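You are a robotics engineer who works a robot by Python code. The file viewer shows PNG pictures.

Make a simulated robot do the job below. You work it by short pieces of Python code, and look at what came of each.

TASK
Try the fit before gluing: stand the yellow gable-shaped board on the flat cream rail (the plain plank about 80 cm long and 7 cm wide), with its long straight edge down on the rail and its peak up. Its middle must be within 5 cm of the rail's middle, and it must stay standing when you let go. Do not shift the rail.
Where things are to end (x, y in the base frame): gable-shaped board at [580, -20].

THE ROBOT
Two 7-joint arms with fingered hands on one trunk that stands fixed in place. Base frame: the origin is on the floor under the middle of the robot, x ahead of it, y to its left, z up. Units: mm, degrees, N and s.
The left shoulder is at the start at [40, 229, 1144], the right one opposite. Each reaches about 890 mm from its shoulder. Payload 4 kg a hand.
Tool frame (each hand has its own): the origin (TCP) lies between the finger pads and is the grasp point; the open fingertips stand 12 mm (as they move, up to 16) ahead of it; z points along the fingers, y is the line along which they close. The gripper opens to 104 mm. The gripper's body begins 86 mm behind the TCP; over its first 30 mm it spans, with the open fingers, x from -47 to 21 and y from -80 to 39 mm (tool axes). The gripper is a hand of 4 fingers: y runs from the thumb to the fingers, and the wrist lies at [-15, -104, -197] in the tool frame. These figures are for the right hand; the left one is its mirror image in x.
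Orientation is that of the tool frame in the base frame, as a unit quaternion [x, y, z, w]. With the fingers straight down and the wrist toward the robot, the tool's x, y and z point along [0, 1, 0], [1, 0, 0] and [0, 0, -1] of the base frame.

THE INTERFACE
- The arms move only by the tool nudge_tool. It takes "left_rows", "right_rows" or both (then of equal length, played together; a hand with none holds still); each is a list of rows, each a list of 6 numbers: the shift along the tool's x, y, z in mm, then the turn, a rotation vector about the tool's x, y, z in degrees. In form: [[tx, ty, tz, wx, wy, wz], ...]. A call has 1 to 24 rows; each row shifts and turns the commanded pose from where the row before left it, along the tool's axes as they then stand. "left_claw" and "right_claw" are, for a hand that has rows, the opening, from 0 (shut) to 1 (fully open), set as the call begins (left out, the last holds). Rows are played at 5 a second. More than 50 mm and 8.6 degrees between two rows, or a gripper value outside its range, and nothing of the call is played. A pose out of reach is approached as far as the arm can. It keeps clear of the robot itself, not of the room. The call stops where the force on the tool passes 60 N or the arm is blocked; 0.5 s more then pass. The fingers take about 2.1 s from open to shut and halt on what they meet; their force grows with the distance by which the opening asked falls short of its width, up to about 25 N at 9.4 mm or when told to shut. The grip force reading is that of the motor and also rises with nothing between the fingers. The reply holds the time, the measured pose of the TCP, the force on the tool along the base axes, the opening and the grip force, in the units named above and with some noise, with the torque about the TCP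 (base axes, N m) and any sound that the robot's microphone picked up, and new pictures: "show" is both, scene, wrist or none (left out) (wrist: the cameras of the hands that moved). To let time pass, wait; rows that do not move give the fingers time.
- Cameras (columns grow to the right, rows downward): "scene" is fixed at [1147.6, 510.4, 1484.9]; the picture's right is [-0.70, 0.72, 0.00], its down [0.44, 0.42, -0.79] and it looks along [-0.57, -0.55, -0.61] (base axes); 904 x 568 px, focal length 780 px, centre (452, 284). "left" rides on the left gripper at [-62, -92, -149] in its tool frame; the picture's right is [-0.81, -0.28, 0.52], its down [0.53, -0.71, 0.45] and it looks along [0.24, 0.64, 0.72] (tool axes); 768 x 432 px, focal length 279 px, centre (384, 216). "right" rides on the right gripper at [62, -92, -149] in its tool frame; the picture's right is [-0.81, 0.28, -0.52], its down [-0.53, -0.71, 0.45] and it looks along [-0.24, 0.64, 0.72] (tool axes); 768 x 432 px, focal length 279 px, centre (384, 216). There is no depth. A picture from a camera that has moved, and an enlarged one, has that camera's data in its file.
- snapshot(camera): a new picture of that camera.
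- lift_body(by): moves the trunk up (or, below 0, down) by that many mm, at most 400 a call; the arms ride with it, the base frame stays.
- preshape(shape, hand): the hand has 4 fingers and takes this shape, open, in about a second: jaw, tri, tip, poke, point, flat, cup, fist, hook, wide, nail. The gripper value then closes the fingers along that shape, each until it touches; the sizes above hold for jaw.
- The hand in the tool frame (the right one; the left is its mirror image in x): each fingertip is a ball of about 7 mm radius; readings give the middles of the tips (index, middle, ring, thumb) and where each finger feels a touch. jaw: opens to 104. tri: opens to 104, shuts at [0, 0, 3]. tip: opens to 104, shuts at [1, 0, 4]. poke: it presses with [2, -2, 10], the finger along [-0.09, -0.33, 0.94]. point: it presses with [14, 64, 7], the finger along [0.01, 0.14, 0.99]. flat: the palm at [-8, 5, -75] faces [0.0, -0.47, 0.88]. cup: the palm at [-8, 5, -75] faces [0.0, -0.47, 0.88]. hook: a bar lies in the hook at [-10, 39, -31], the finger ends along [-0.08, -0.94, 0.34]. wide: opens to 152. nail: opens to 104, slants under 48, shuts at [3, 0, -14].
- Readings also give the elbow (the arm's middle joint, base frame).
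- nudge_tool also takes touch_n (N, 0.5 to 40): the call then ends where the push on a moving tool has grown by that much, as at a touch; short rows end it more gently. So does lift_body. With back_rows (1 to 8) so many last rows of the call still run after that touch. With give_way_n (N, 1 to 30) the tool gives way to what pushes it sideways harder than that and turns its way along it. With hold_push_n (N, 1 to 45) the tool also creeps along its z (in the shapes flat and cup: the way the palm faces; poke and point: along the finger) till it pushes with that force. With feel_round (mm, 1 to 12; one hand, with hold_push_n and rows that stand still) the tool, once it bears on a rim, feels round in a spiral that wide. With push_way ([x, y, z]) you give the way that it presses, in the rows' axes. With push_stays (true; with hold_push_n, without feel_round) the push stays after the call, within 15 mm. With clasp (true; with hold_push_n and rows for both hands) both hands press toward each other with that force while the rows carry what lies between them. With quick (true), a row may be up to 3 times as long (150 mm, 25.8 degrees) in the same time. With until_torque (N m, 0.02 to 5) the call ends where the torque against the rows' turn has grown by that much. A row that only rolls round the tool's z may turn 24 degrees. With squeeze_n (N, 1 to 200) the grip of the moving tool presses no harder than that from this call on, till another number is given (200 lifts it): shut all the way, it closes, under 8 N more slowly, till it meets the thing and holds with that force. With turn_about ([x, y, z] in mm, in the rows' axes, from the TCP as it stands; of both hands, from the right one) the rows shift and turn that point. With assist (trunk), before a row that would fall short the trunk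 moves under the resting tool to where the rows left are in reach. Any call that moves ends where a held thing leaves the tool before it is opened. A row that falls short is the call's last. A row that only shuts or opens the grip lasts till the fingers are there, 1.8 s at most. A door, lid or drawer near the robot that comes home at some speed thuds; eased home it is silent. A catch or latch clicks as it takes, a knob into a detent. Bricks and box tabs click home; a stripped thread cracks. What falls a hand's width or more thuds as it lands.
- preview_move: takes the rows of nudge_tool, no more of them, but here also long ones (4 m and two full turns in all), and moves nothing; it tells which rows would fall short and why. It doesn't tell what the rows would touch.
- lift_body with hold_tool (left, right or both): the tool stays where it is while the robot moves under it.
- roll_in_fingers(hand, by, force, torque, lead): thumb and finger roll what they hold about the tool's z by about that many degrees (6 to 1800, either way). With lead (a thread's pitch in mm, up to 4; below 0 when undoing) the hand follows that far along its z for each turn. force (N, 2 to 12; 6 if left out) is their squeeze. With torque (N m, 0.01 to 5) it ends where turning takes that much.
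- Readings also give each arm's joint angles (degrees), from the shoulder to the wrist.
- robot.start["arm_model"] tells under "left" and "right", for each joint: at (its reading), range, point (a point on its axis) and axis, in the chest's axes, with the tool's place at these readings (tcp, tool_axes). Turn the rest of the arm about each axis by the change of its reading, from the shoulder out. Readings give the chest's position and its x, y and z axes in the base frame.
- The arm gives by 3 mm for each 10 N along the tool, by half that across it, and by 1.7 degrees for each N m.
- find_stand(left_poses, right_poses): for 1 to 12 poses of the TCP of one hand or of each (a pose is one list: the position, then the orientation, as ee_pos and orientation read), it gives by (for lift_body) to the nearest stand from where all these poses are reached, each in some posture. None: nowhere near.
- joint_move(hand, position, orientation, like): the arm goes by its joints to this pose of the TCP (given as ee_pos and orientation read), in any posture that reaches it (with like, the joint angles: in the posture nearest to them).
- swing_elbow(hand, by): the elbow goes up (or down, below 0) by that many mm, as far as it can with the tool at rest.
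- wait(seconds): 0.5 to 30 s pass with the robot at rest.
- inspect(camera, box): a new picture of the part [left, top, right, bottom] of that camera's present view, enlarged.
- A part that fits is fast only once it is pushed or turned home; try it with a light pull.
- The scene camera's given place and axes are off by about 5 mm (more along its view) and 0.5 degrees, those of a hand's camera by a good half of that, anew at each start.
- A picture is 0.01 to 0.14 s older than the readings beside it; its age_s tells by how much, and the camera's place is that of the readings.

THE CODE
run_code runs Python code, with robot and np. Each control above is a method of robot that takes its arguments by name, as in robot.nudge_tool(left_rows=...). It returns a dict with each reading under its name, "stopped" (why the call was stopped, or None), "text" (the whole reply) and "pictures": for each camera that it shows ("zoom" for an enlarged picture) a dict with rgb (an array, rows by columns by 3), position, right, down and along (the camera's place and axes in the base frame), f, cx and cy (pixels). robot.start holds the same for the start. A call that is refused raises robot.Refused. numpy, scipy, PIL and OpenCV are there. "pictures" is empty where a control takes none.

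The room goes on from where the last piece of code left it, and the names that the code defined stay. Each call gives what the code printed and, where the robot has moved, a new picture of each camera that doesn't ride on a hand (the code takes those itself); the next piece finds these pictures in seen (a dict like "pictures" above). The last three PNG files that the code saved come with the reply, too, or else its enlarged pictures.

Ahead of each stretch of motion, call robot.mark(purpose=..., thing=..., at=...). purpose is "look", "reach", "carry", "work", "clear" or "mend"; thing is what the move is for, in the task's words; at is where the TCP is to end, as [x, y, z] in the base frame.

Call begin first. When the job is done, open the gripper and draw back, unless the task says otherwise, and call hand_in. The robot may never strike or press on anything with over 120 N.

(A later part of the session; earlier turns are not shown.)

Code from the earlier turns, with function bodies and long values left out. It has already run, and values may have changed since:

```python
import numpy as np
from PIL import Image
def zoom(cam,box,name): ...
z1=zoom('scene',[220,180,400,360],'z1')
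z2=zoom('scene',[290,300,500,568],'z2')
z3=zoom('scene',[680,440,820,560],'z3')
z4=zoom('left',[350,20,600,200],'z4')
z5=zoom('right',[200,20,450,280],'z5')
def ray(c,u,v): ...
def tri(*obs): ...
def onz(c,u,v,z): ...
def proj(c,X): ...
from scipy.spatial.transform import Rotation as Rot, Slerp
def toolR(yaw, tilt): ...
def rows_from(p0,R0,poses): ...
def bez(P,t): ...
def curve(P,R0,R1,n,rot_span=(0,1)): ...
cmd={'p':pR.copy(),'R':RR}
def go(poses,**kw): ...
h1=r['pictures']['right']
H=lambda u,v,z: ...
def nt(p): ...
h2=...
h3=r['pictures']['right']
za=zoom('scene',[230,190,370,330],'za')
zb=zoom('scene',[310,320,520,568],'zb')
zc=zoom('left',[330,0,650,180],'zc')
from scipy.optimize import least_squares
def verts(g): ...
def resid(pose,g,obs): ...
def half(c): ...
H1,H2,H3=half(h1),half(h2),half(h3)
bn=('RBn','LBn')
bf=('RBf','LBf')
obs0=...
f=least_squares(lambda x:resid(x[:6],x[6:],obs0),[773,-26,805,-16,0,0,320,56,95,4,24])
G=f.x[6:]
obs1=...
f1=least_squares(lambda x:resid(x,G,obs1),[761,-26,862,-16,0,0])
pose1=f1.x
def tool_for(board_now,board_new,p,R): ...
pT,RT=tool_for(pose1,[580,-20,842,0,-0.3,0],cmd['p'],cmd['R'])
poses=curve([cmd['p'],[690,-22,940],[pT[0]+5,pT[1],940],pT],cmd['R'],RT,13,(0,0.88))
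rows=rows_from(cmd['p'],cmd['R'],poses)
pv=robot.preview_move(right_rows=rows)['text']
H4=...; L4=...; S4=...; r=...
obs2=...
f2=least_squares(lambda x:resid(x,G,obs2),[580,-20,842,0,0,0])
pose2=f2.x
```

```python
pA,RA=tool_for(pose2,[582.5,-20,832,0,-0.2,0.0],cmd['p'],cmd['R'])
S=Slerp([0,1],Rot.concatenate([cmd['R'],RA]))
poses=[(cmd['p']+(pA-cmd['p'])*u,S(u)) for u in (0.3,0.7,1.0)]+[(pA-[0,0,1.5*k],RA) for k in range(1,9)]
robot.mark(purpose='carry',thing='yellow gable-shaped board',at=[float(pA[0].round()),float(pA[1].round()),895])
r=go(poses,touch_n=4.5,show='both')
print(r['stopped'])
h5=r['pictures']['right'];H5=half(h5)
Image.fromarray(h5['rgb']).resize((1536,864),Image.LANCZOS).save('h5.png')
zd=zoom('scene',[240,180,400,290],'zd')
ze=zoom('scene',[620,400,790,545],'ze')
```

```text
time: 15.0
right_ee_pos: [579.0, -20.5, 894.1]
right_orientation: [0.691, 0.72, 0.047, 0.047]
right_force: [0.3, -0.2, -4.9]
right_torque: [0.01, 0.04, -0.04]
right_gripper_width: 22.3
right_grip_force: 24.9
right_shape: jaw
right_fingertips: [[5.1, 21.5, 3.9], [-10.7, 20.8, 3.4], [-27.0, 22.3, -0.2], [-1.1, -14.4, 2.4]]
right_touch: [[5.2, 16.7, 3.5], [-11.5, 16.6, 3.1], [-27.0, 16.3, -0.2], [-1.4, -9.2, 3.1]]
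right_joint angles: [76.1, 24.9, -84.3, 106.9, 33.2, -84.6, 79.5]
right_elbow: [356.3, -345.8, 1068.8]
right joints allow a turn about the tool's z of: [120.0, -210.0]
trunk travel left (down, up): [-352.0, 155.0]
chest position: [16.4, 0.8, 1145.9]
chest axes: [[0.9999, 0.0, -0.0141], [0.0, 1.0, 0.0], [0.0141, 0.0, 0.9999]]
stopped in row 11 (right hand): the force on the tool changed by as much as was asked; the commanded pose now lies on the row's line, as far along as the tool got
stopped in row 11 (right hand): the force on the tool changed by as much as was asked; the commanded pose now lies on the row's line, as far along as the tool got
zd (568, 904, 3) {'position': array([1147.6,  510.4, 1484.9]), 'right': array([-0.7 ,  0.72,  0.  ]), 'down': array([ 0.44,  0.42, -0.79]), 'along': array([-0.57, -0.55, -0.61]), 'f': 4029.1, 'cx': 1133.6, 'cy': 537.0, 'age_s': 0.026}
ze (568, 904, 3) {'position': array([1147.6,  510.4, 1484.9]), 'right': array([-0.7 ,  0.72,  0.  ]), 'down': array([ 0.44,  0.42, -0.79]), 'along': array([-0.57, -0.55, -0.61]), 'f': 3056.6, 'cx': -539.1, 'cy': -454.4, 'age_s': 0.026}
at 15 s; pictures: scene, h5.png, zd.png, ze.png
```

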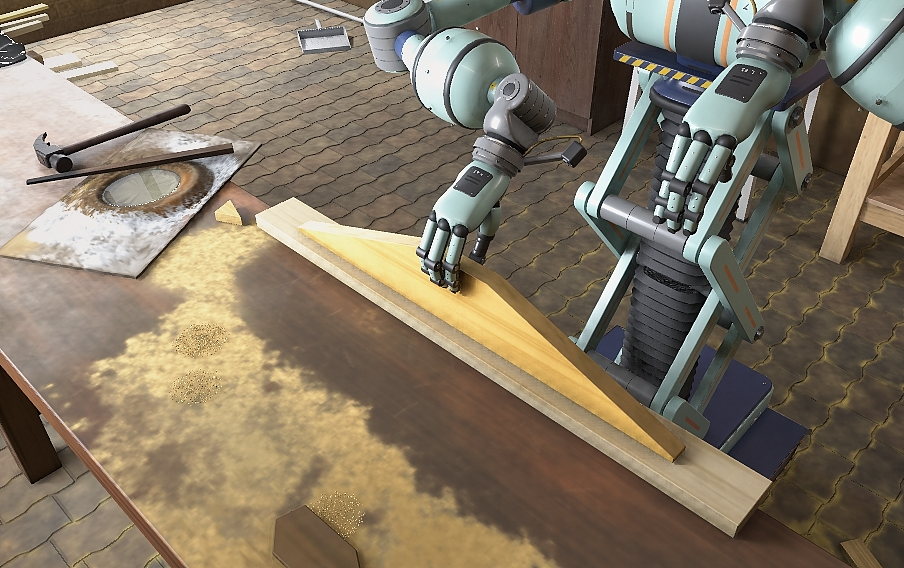

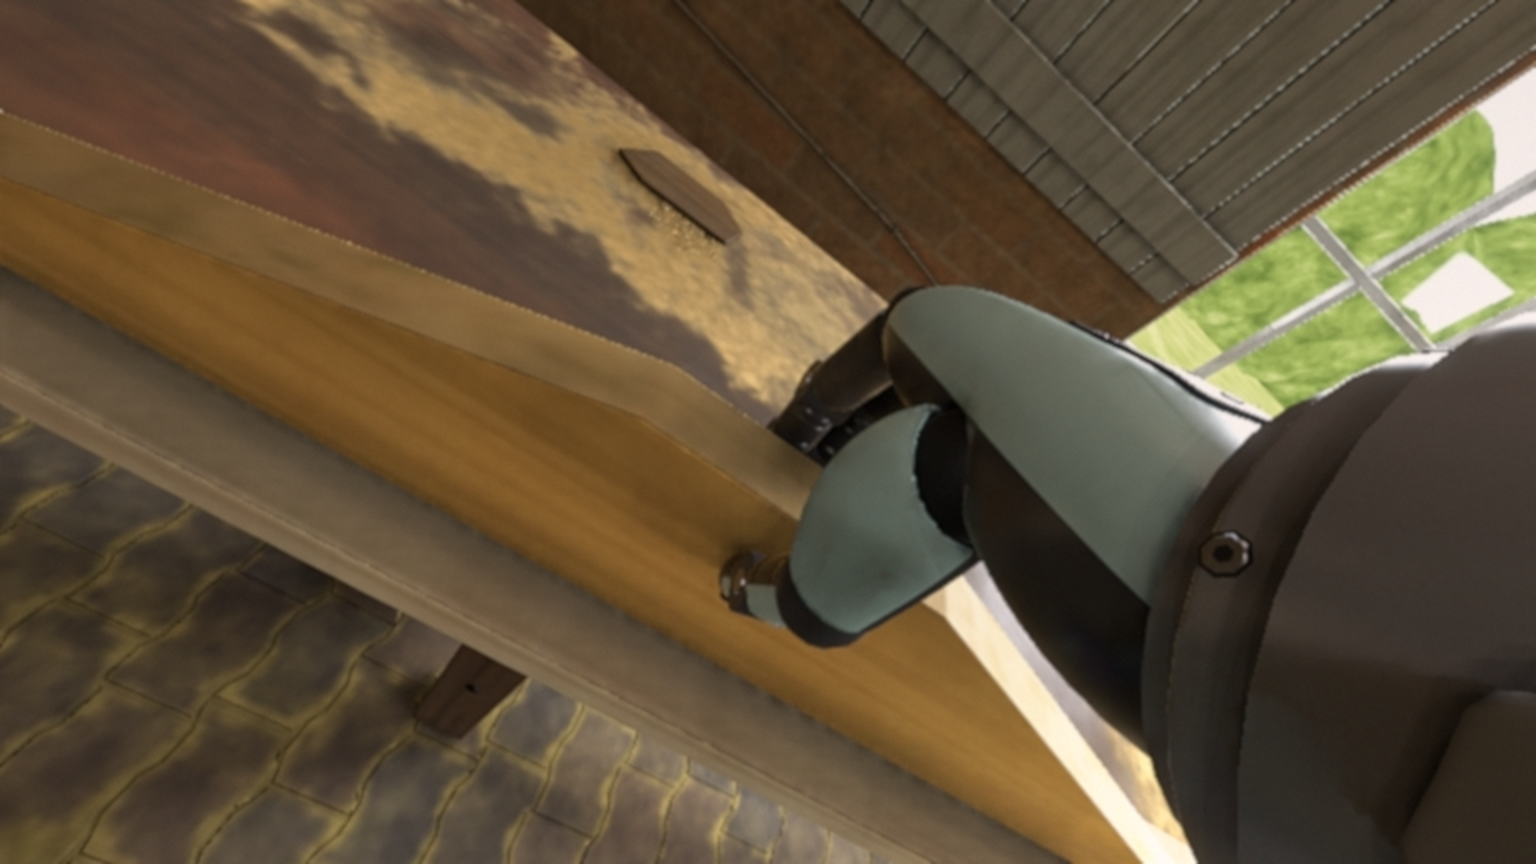

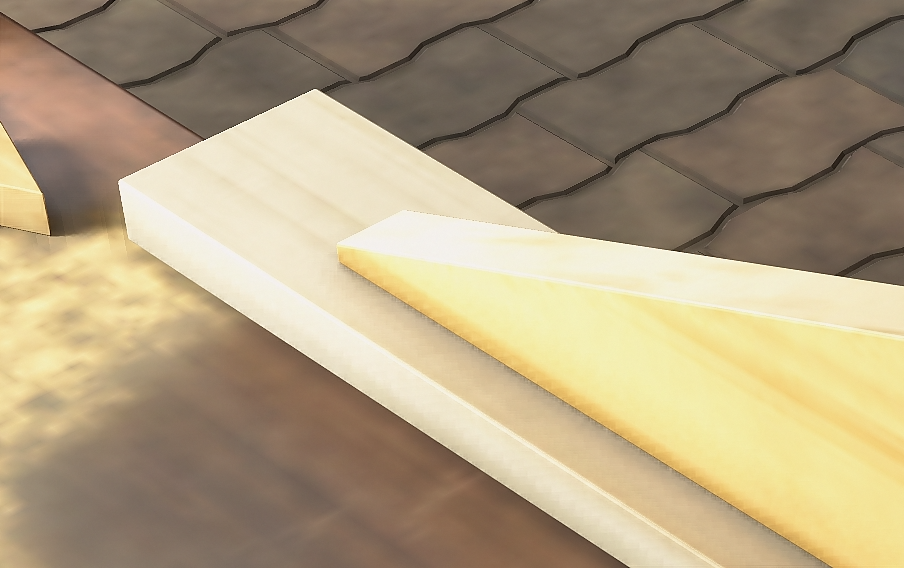

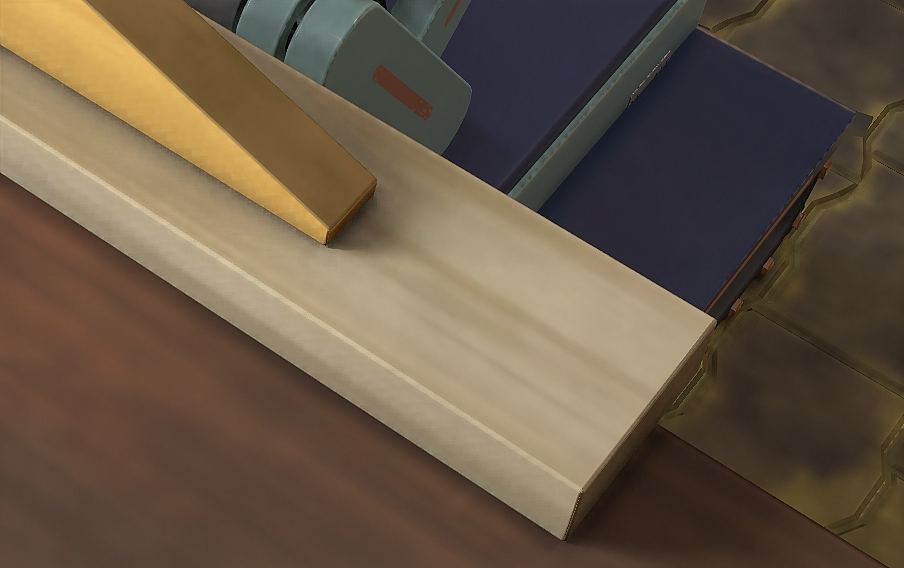

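```python
cmd['p']=np.array(r['right_ee_pos']);cmd['R']=RA
robot.mark(purpose='carry',thing='yellow gable-shaped board',at=[579,-20,893])
q=cmd['p']-[0,0,1.5]
r=go([(q,RA),(q,RA),(q,RA)])
print('ends on rail',onz(zd,339,263,827),onz(ze,327,245,827))
```

```text
time: 15.7
right_ee_pos: [580.8, -19.9, 894.6]
right_orientation: [0.691, 0.719, 0.047, 0.048]
right_force: [-0.8, -0.4, -2.0]
right_mean force: [0.08, -1.22, -2.11]
right_torque: [0.04, 0.1, 0.01]
right_gripper_width: 22.3
right_grip_force: 25.1
right_shape: jaw
right_fingertips: [[5.1, 21.5, 3.9], [-10.7, 20.8, 3.4], [-27.0, 22.3, -0.2], [-1.1, -14.4, 2.4]]
right_touch: [[4.7, 17.3, 3.2], [-11.4, 16.7, 2.9], [-27.5, 17.4, -1.1], [0.2, -9.5, 3.2]]
right_joint angles: [76.0, 24.8, -84.3, 106.6, 33.1, -84.4, 79.4]
right_elbow: [356.3, -345.8, 1068.8]
right joints allow a turn about the tool's z of: [120.0, -210.0]
trunk travel left (down, up): [-352.0, 155.0]
chest position: [16.0, 0.8, 1145.9]
chest axes: [[0.9999, 0.0, -0.0138], [0.0, 1.0, 0.0001], [0.0138, -0.0001, 0.9999]]
ends on rail [ 599.59 -345.07  827.  ] [592.76 301.58 827.  ]
at 16 s; pictures: scene
```

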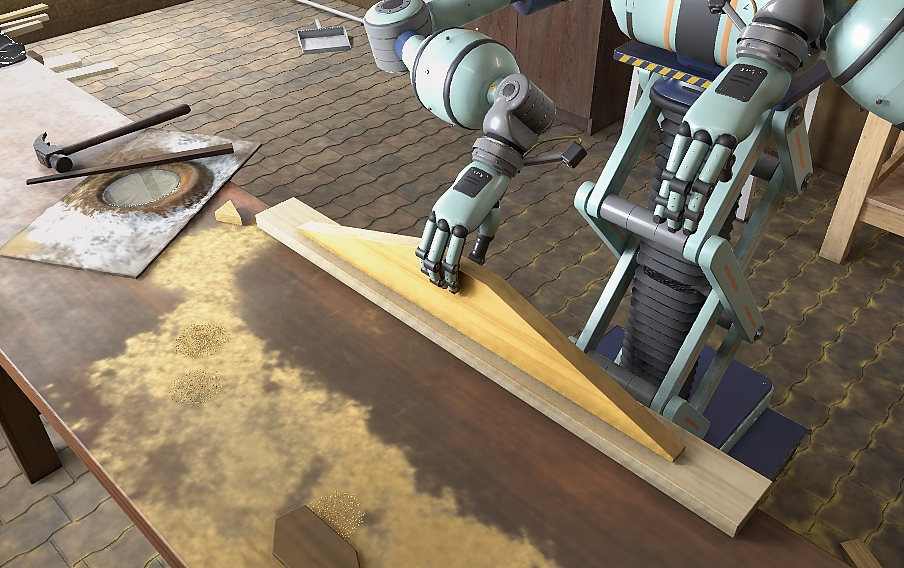

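```python
robot.mark(purpose='clear',thing='yellow gable-shaped board',at=[540,-90,1020])
r=go([(cmd['p'],RA)],right_claw=0.8,show='both')
h6=r['pictures']['right'];H6=half(h6)
Image.fromarray(h6['rgb']).resize((1536,864),Image.LANCZOS).save('h6.png')
```

```text
time: 17.8
right_ee_pos: [580.4, -19.7, 893.9]
right_orientation: [0.691, 0.719, 0.048, 0.048]
right_force: [-0.8, -0.9, -0.8]
right_mean force: [0.17, -0.49, -0.13]
right_torque: [0.02, 0.01, 0.0]
right_gripper_width: 85.4
right_grip_force: 0.1
right_shape: jaw
right_fingertips: [[5.9, 48.5, 3.7], [-11.1, 48.5, 3.9], [-27.5, 50.3, -0.2], [-0.4, -50.3, 3.2]]
right_joint angles: [75.9, 24.7, -84.4, 106.7, 32.9, -84.4, 79.5]
right_elbow: [356.6, -345.1, 1068.3]
right joints allow a turn about the tool's z of: [120.0, -210.0]
trunk travel left (down, up): [-352.0, 155.0]
chest position: [15.3, 0.8, 1145.4]
chest axes: [[0.9999, 0.0, -0.0136], [0.0, 1.0, 0.0], [0.0136, 0.0, 0.9999]]
at 18 s; pictures: scene, h6.png
```

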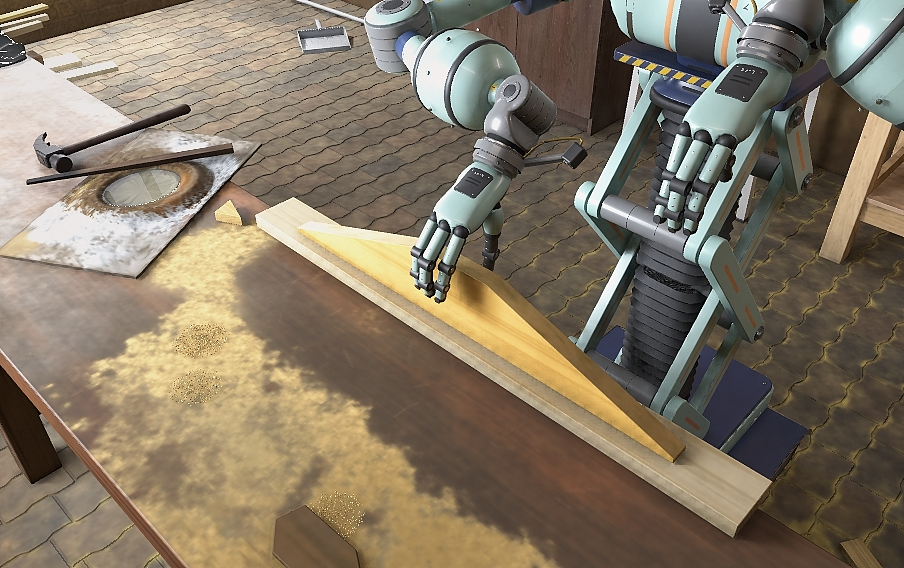

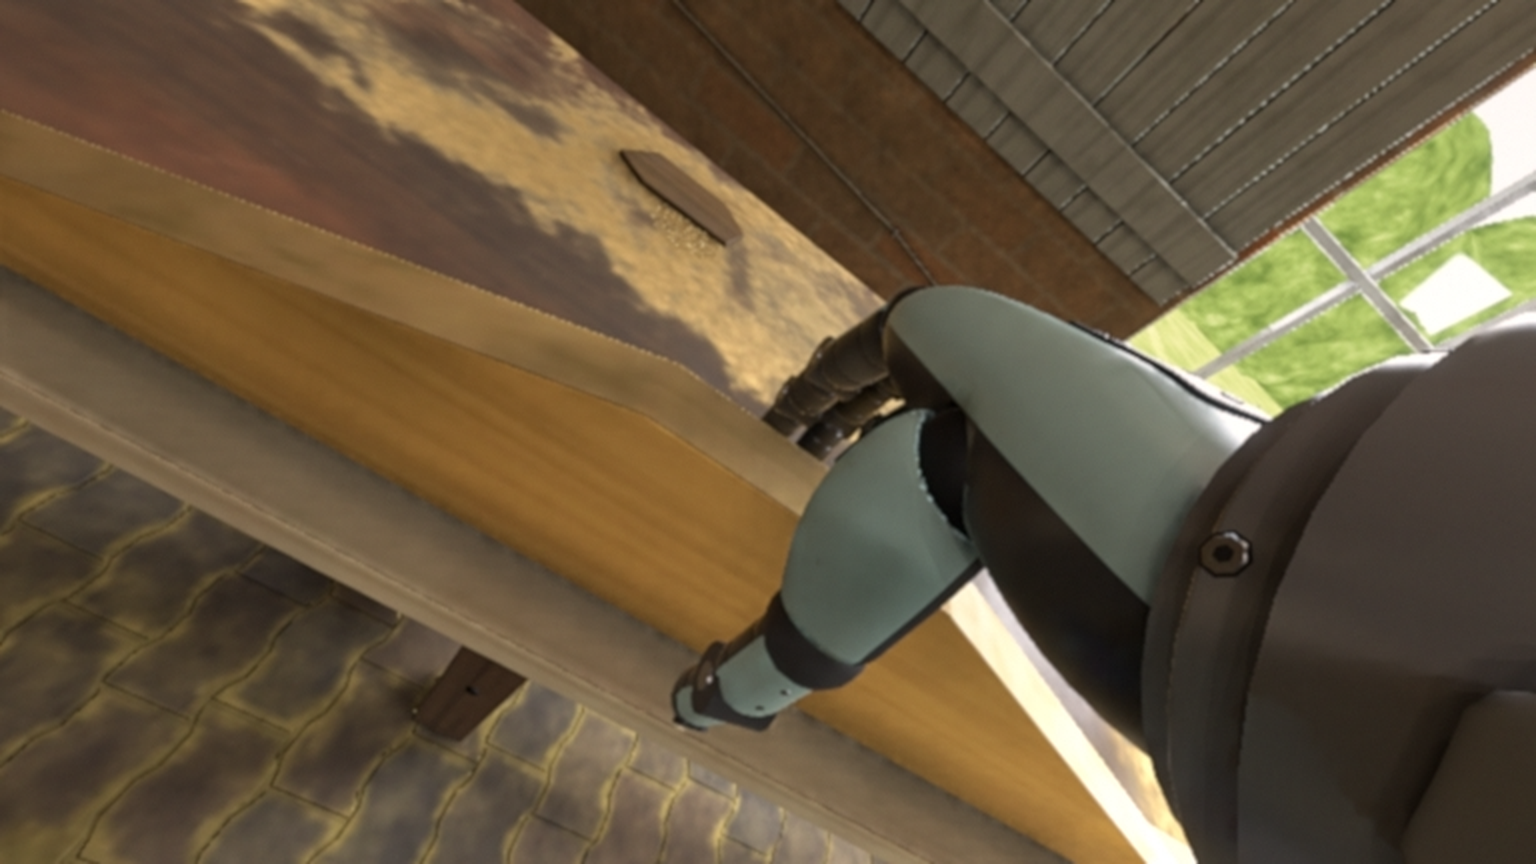

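```python
cmd['p']=np.array(r['right_ee_pos'])
p0=cmd['p'];end=np.array([535,-110,1035.])
poses=curve([p0,p0+[0,0,90],p0+[0,-10,130],end],RA,RA,9)
print(np.array([p for p,_ in poses]))
pv=robot.preview_move(right_rows=rows_from(p0,RA,poses))['text'];print(pv)
if 'every row is in reach' in pv:
    robot.mark(purpose='clear',thing='yellow gable-shaped board',at=[535,-110,1035])
    r=go(poses,right_claw=1.0,show='both')
    s7=r['pictures']['scene']
    zf=zoom('scene',[240,180,400,290],'zf')
    zg=zoom('scene',[620,400,790,545],'zg')
    l7=robot.snapshot(camera='left')['pictures']['left'];L7=half(l7)
    Image.fromarray(l7['rgb']).resize((1536,864),Image.LANCZOS).save('l7.png')
```

```text
[[ 580.4   -19.75  904.63]
 [ 580.32  -20.23  924.01]
 [ 579.8   -22.16  949.51]
 [ 577.65  -27.98  978.09]
 [ 571.45  -41.74 1004.38]
 [ 560.82  -62.84 1021.37]
 [ 549.42  -84.11 1029.74]
 [ 540.21 -100.74 1033.54]
 [ 535.   -110.   1035.  ]]
every row is in reach
right fingertips at the last pose, as now bent (base frame): [[583.0, -101.0, 1036.0], [584.0, -118.0, 1036.0], [585.0, -134.0, 1040.0], [485.0, -111.0, 1023.0]]
time: 20.1
right_ee_pos: [532.9, -108.1, 1034.2]
right_orientation: [0.691, 0.72, 0.05, 0.049]
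right_force: [0.0, 0.0, -0.7]
right_torque: [0.0, 0.02, 0.05]
right_gripper_width: 98.0
right_grip_force: 0.1
right_shape: jaw
right_fingertips: [[5.9, 57.4, 3.4], [-11.0, 58.8, 4.2], [-28.5, 59.3, -0.2], [0.0, -58.5, 2.2]]
right_joint angles: [86.6, 40.0, -72.2, 123.1, 51.2, -94.0, 73.5]
right_elbow: [322.6, -427.6, 1135.2]
right joints allow a turn about the tool's z of: [110.0, -220.0]
trunk travel left (down, up): [-352.0, 155.0]
chest position: [16.1, 0.2, 1144.6]
chest axes: [[0.9999, 0.0, -0.0136], [0.0, 1.0, -0.0001], [0.0136, 0.0001, 0.9999]]
zf (568, 904, 3) {'position': array([1147.6,  510.4, 1484.9]), 'right': array([-0.7 ,  0.72,  0.  ]), 'down': array([ 0.44,  0.42, -0.79]), 'along': array([-0.57, -0.55, -0.61]), 'f': 4029.1, 'cx': 1133.6, 'cy': 537.0, 'age_s': 0.026}
zg (568, 904, 3) {'position': array([1147.6,  510.4, 1484.9]), 'right': array([-0.7 ,  0.72,  0.  ]), 'down': array([ 0.44,  0.42, -0.79]), 'along': array([-0.57, -0.55, -0.61]), 'f': 3056.6, 'cx': -539.1, 'cy': -454.4, 'age_s': 0.026}
at 20 s; pictures: scene, zf.png, zg.png, l7.png
```

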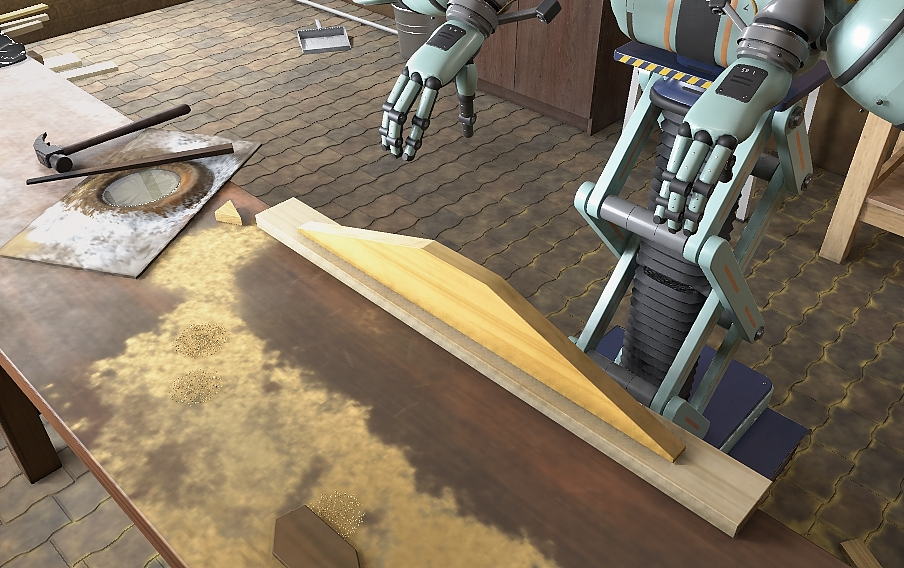

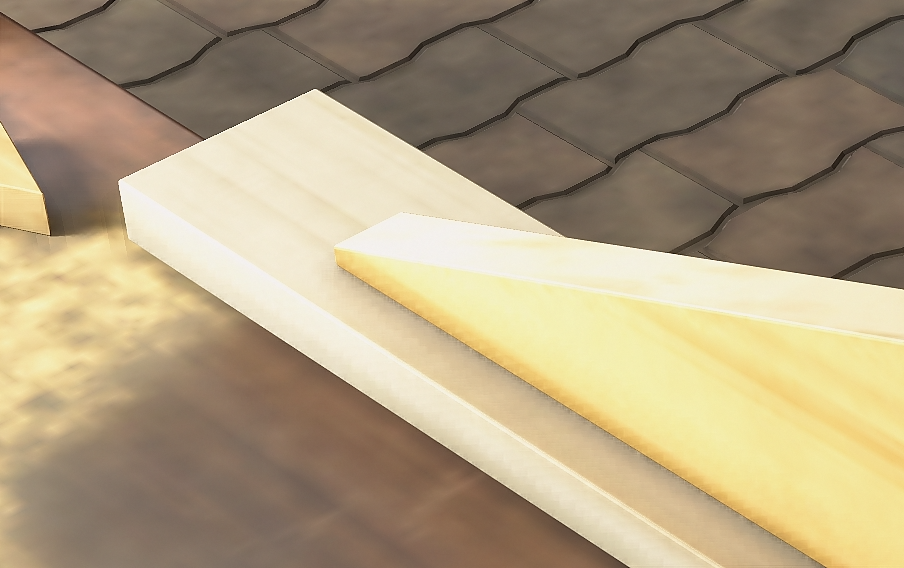

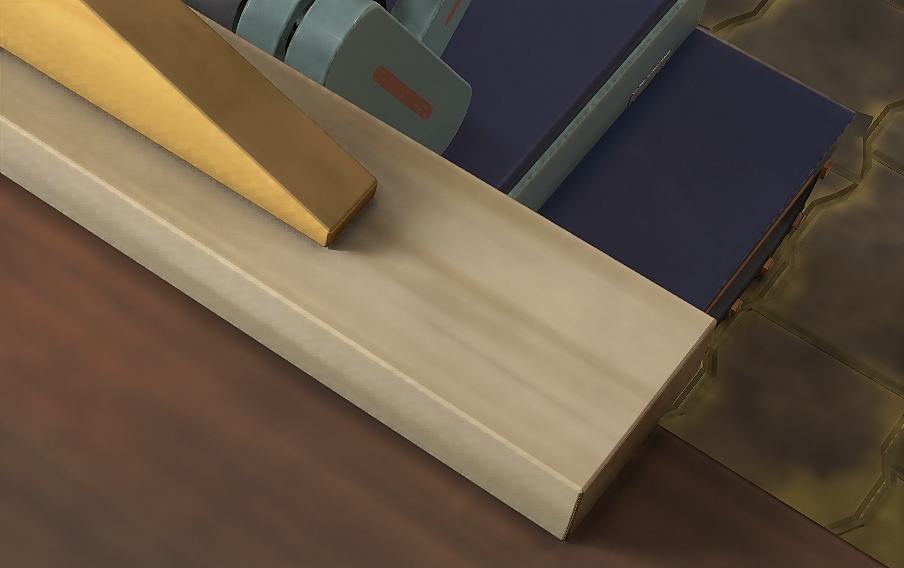

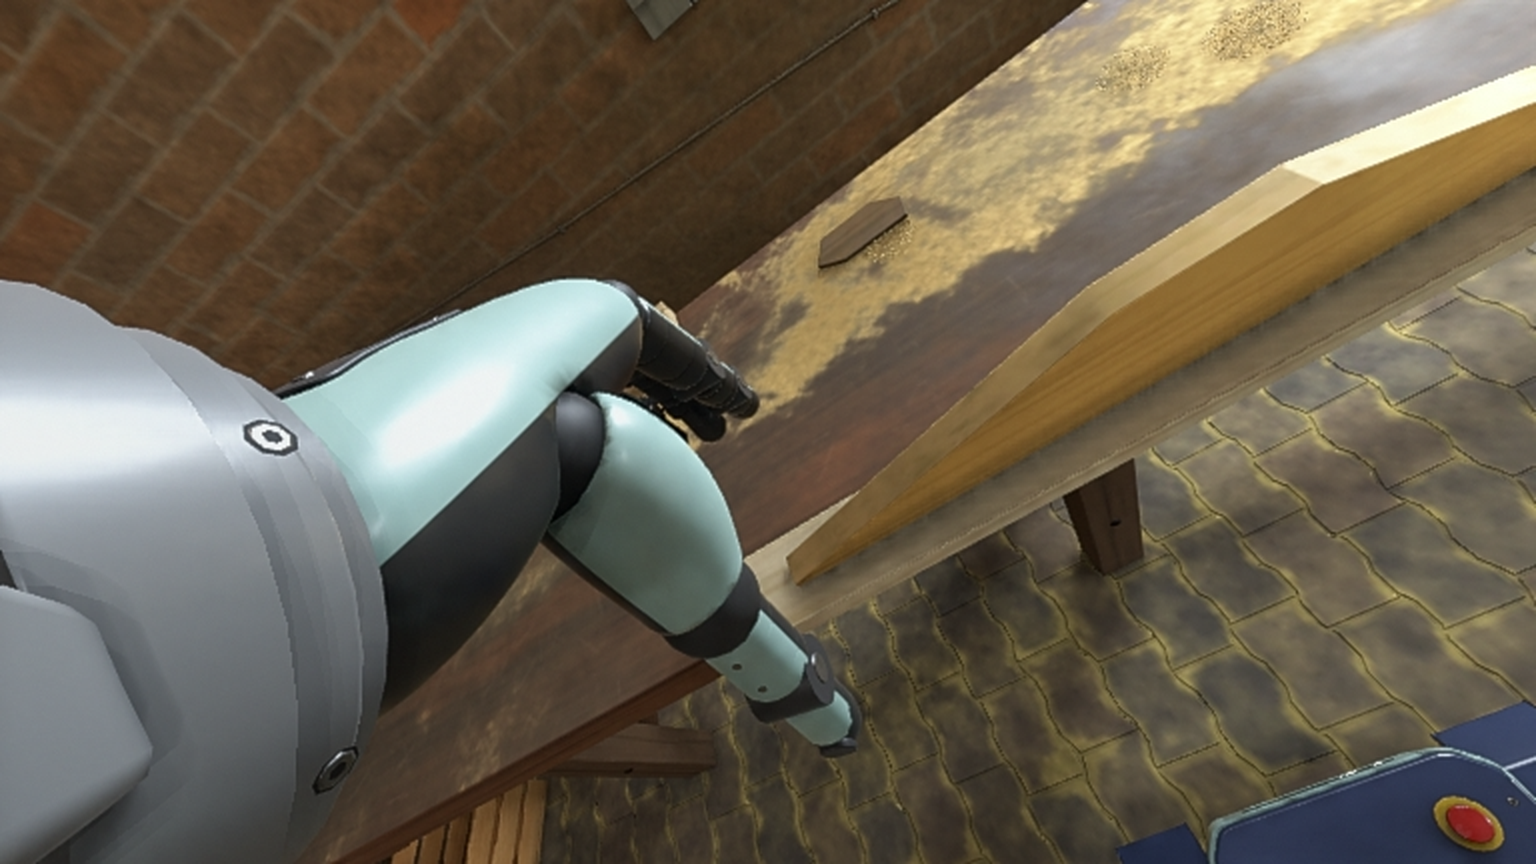

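```python
a,b=onz(zf,336,265,827),onz(zg,327,247,827)
mid=(a+b)/2-[12.5,0,0]
rc=np.array([onz(zf,316,89,827),onz(zf,119,181,827),onz(zg,716,319,827),onz(zg,582,490,827)])
rc0=np.array([onz(z1,401,54,827),onz(z1,281,110,827),onz(z3,557,197,827),onz(z3,396,403,827)])
print('board middle',mid,'rail middle',rc.mean(0),'off',np.linalg.norm(mid-rc.mean(0)),'heading',np.degrees(np.arctan2(a[0]-b[0],b[1]-a[1])))
print('rail corner shifts',np.linalg.norm(rc-rc0,axis=1))
```

```text
board middle [584.61 -21.45 827.  ] rail middle [580.6  -20.02 827.  ] off 4.260326459920679 heading 0.6629880720998625
rail corner shifts [0.47 0.69 0.39 0.08]
at 20 s; pictures: none, as the robot has not moved
```

Request:
hand_in()

```text
Handed in.
```

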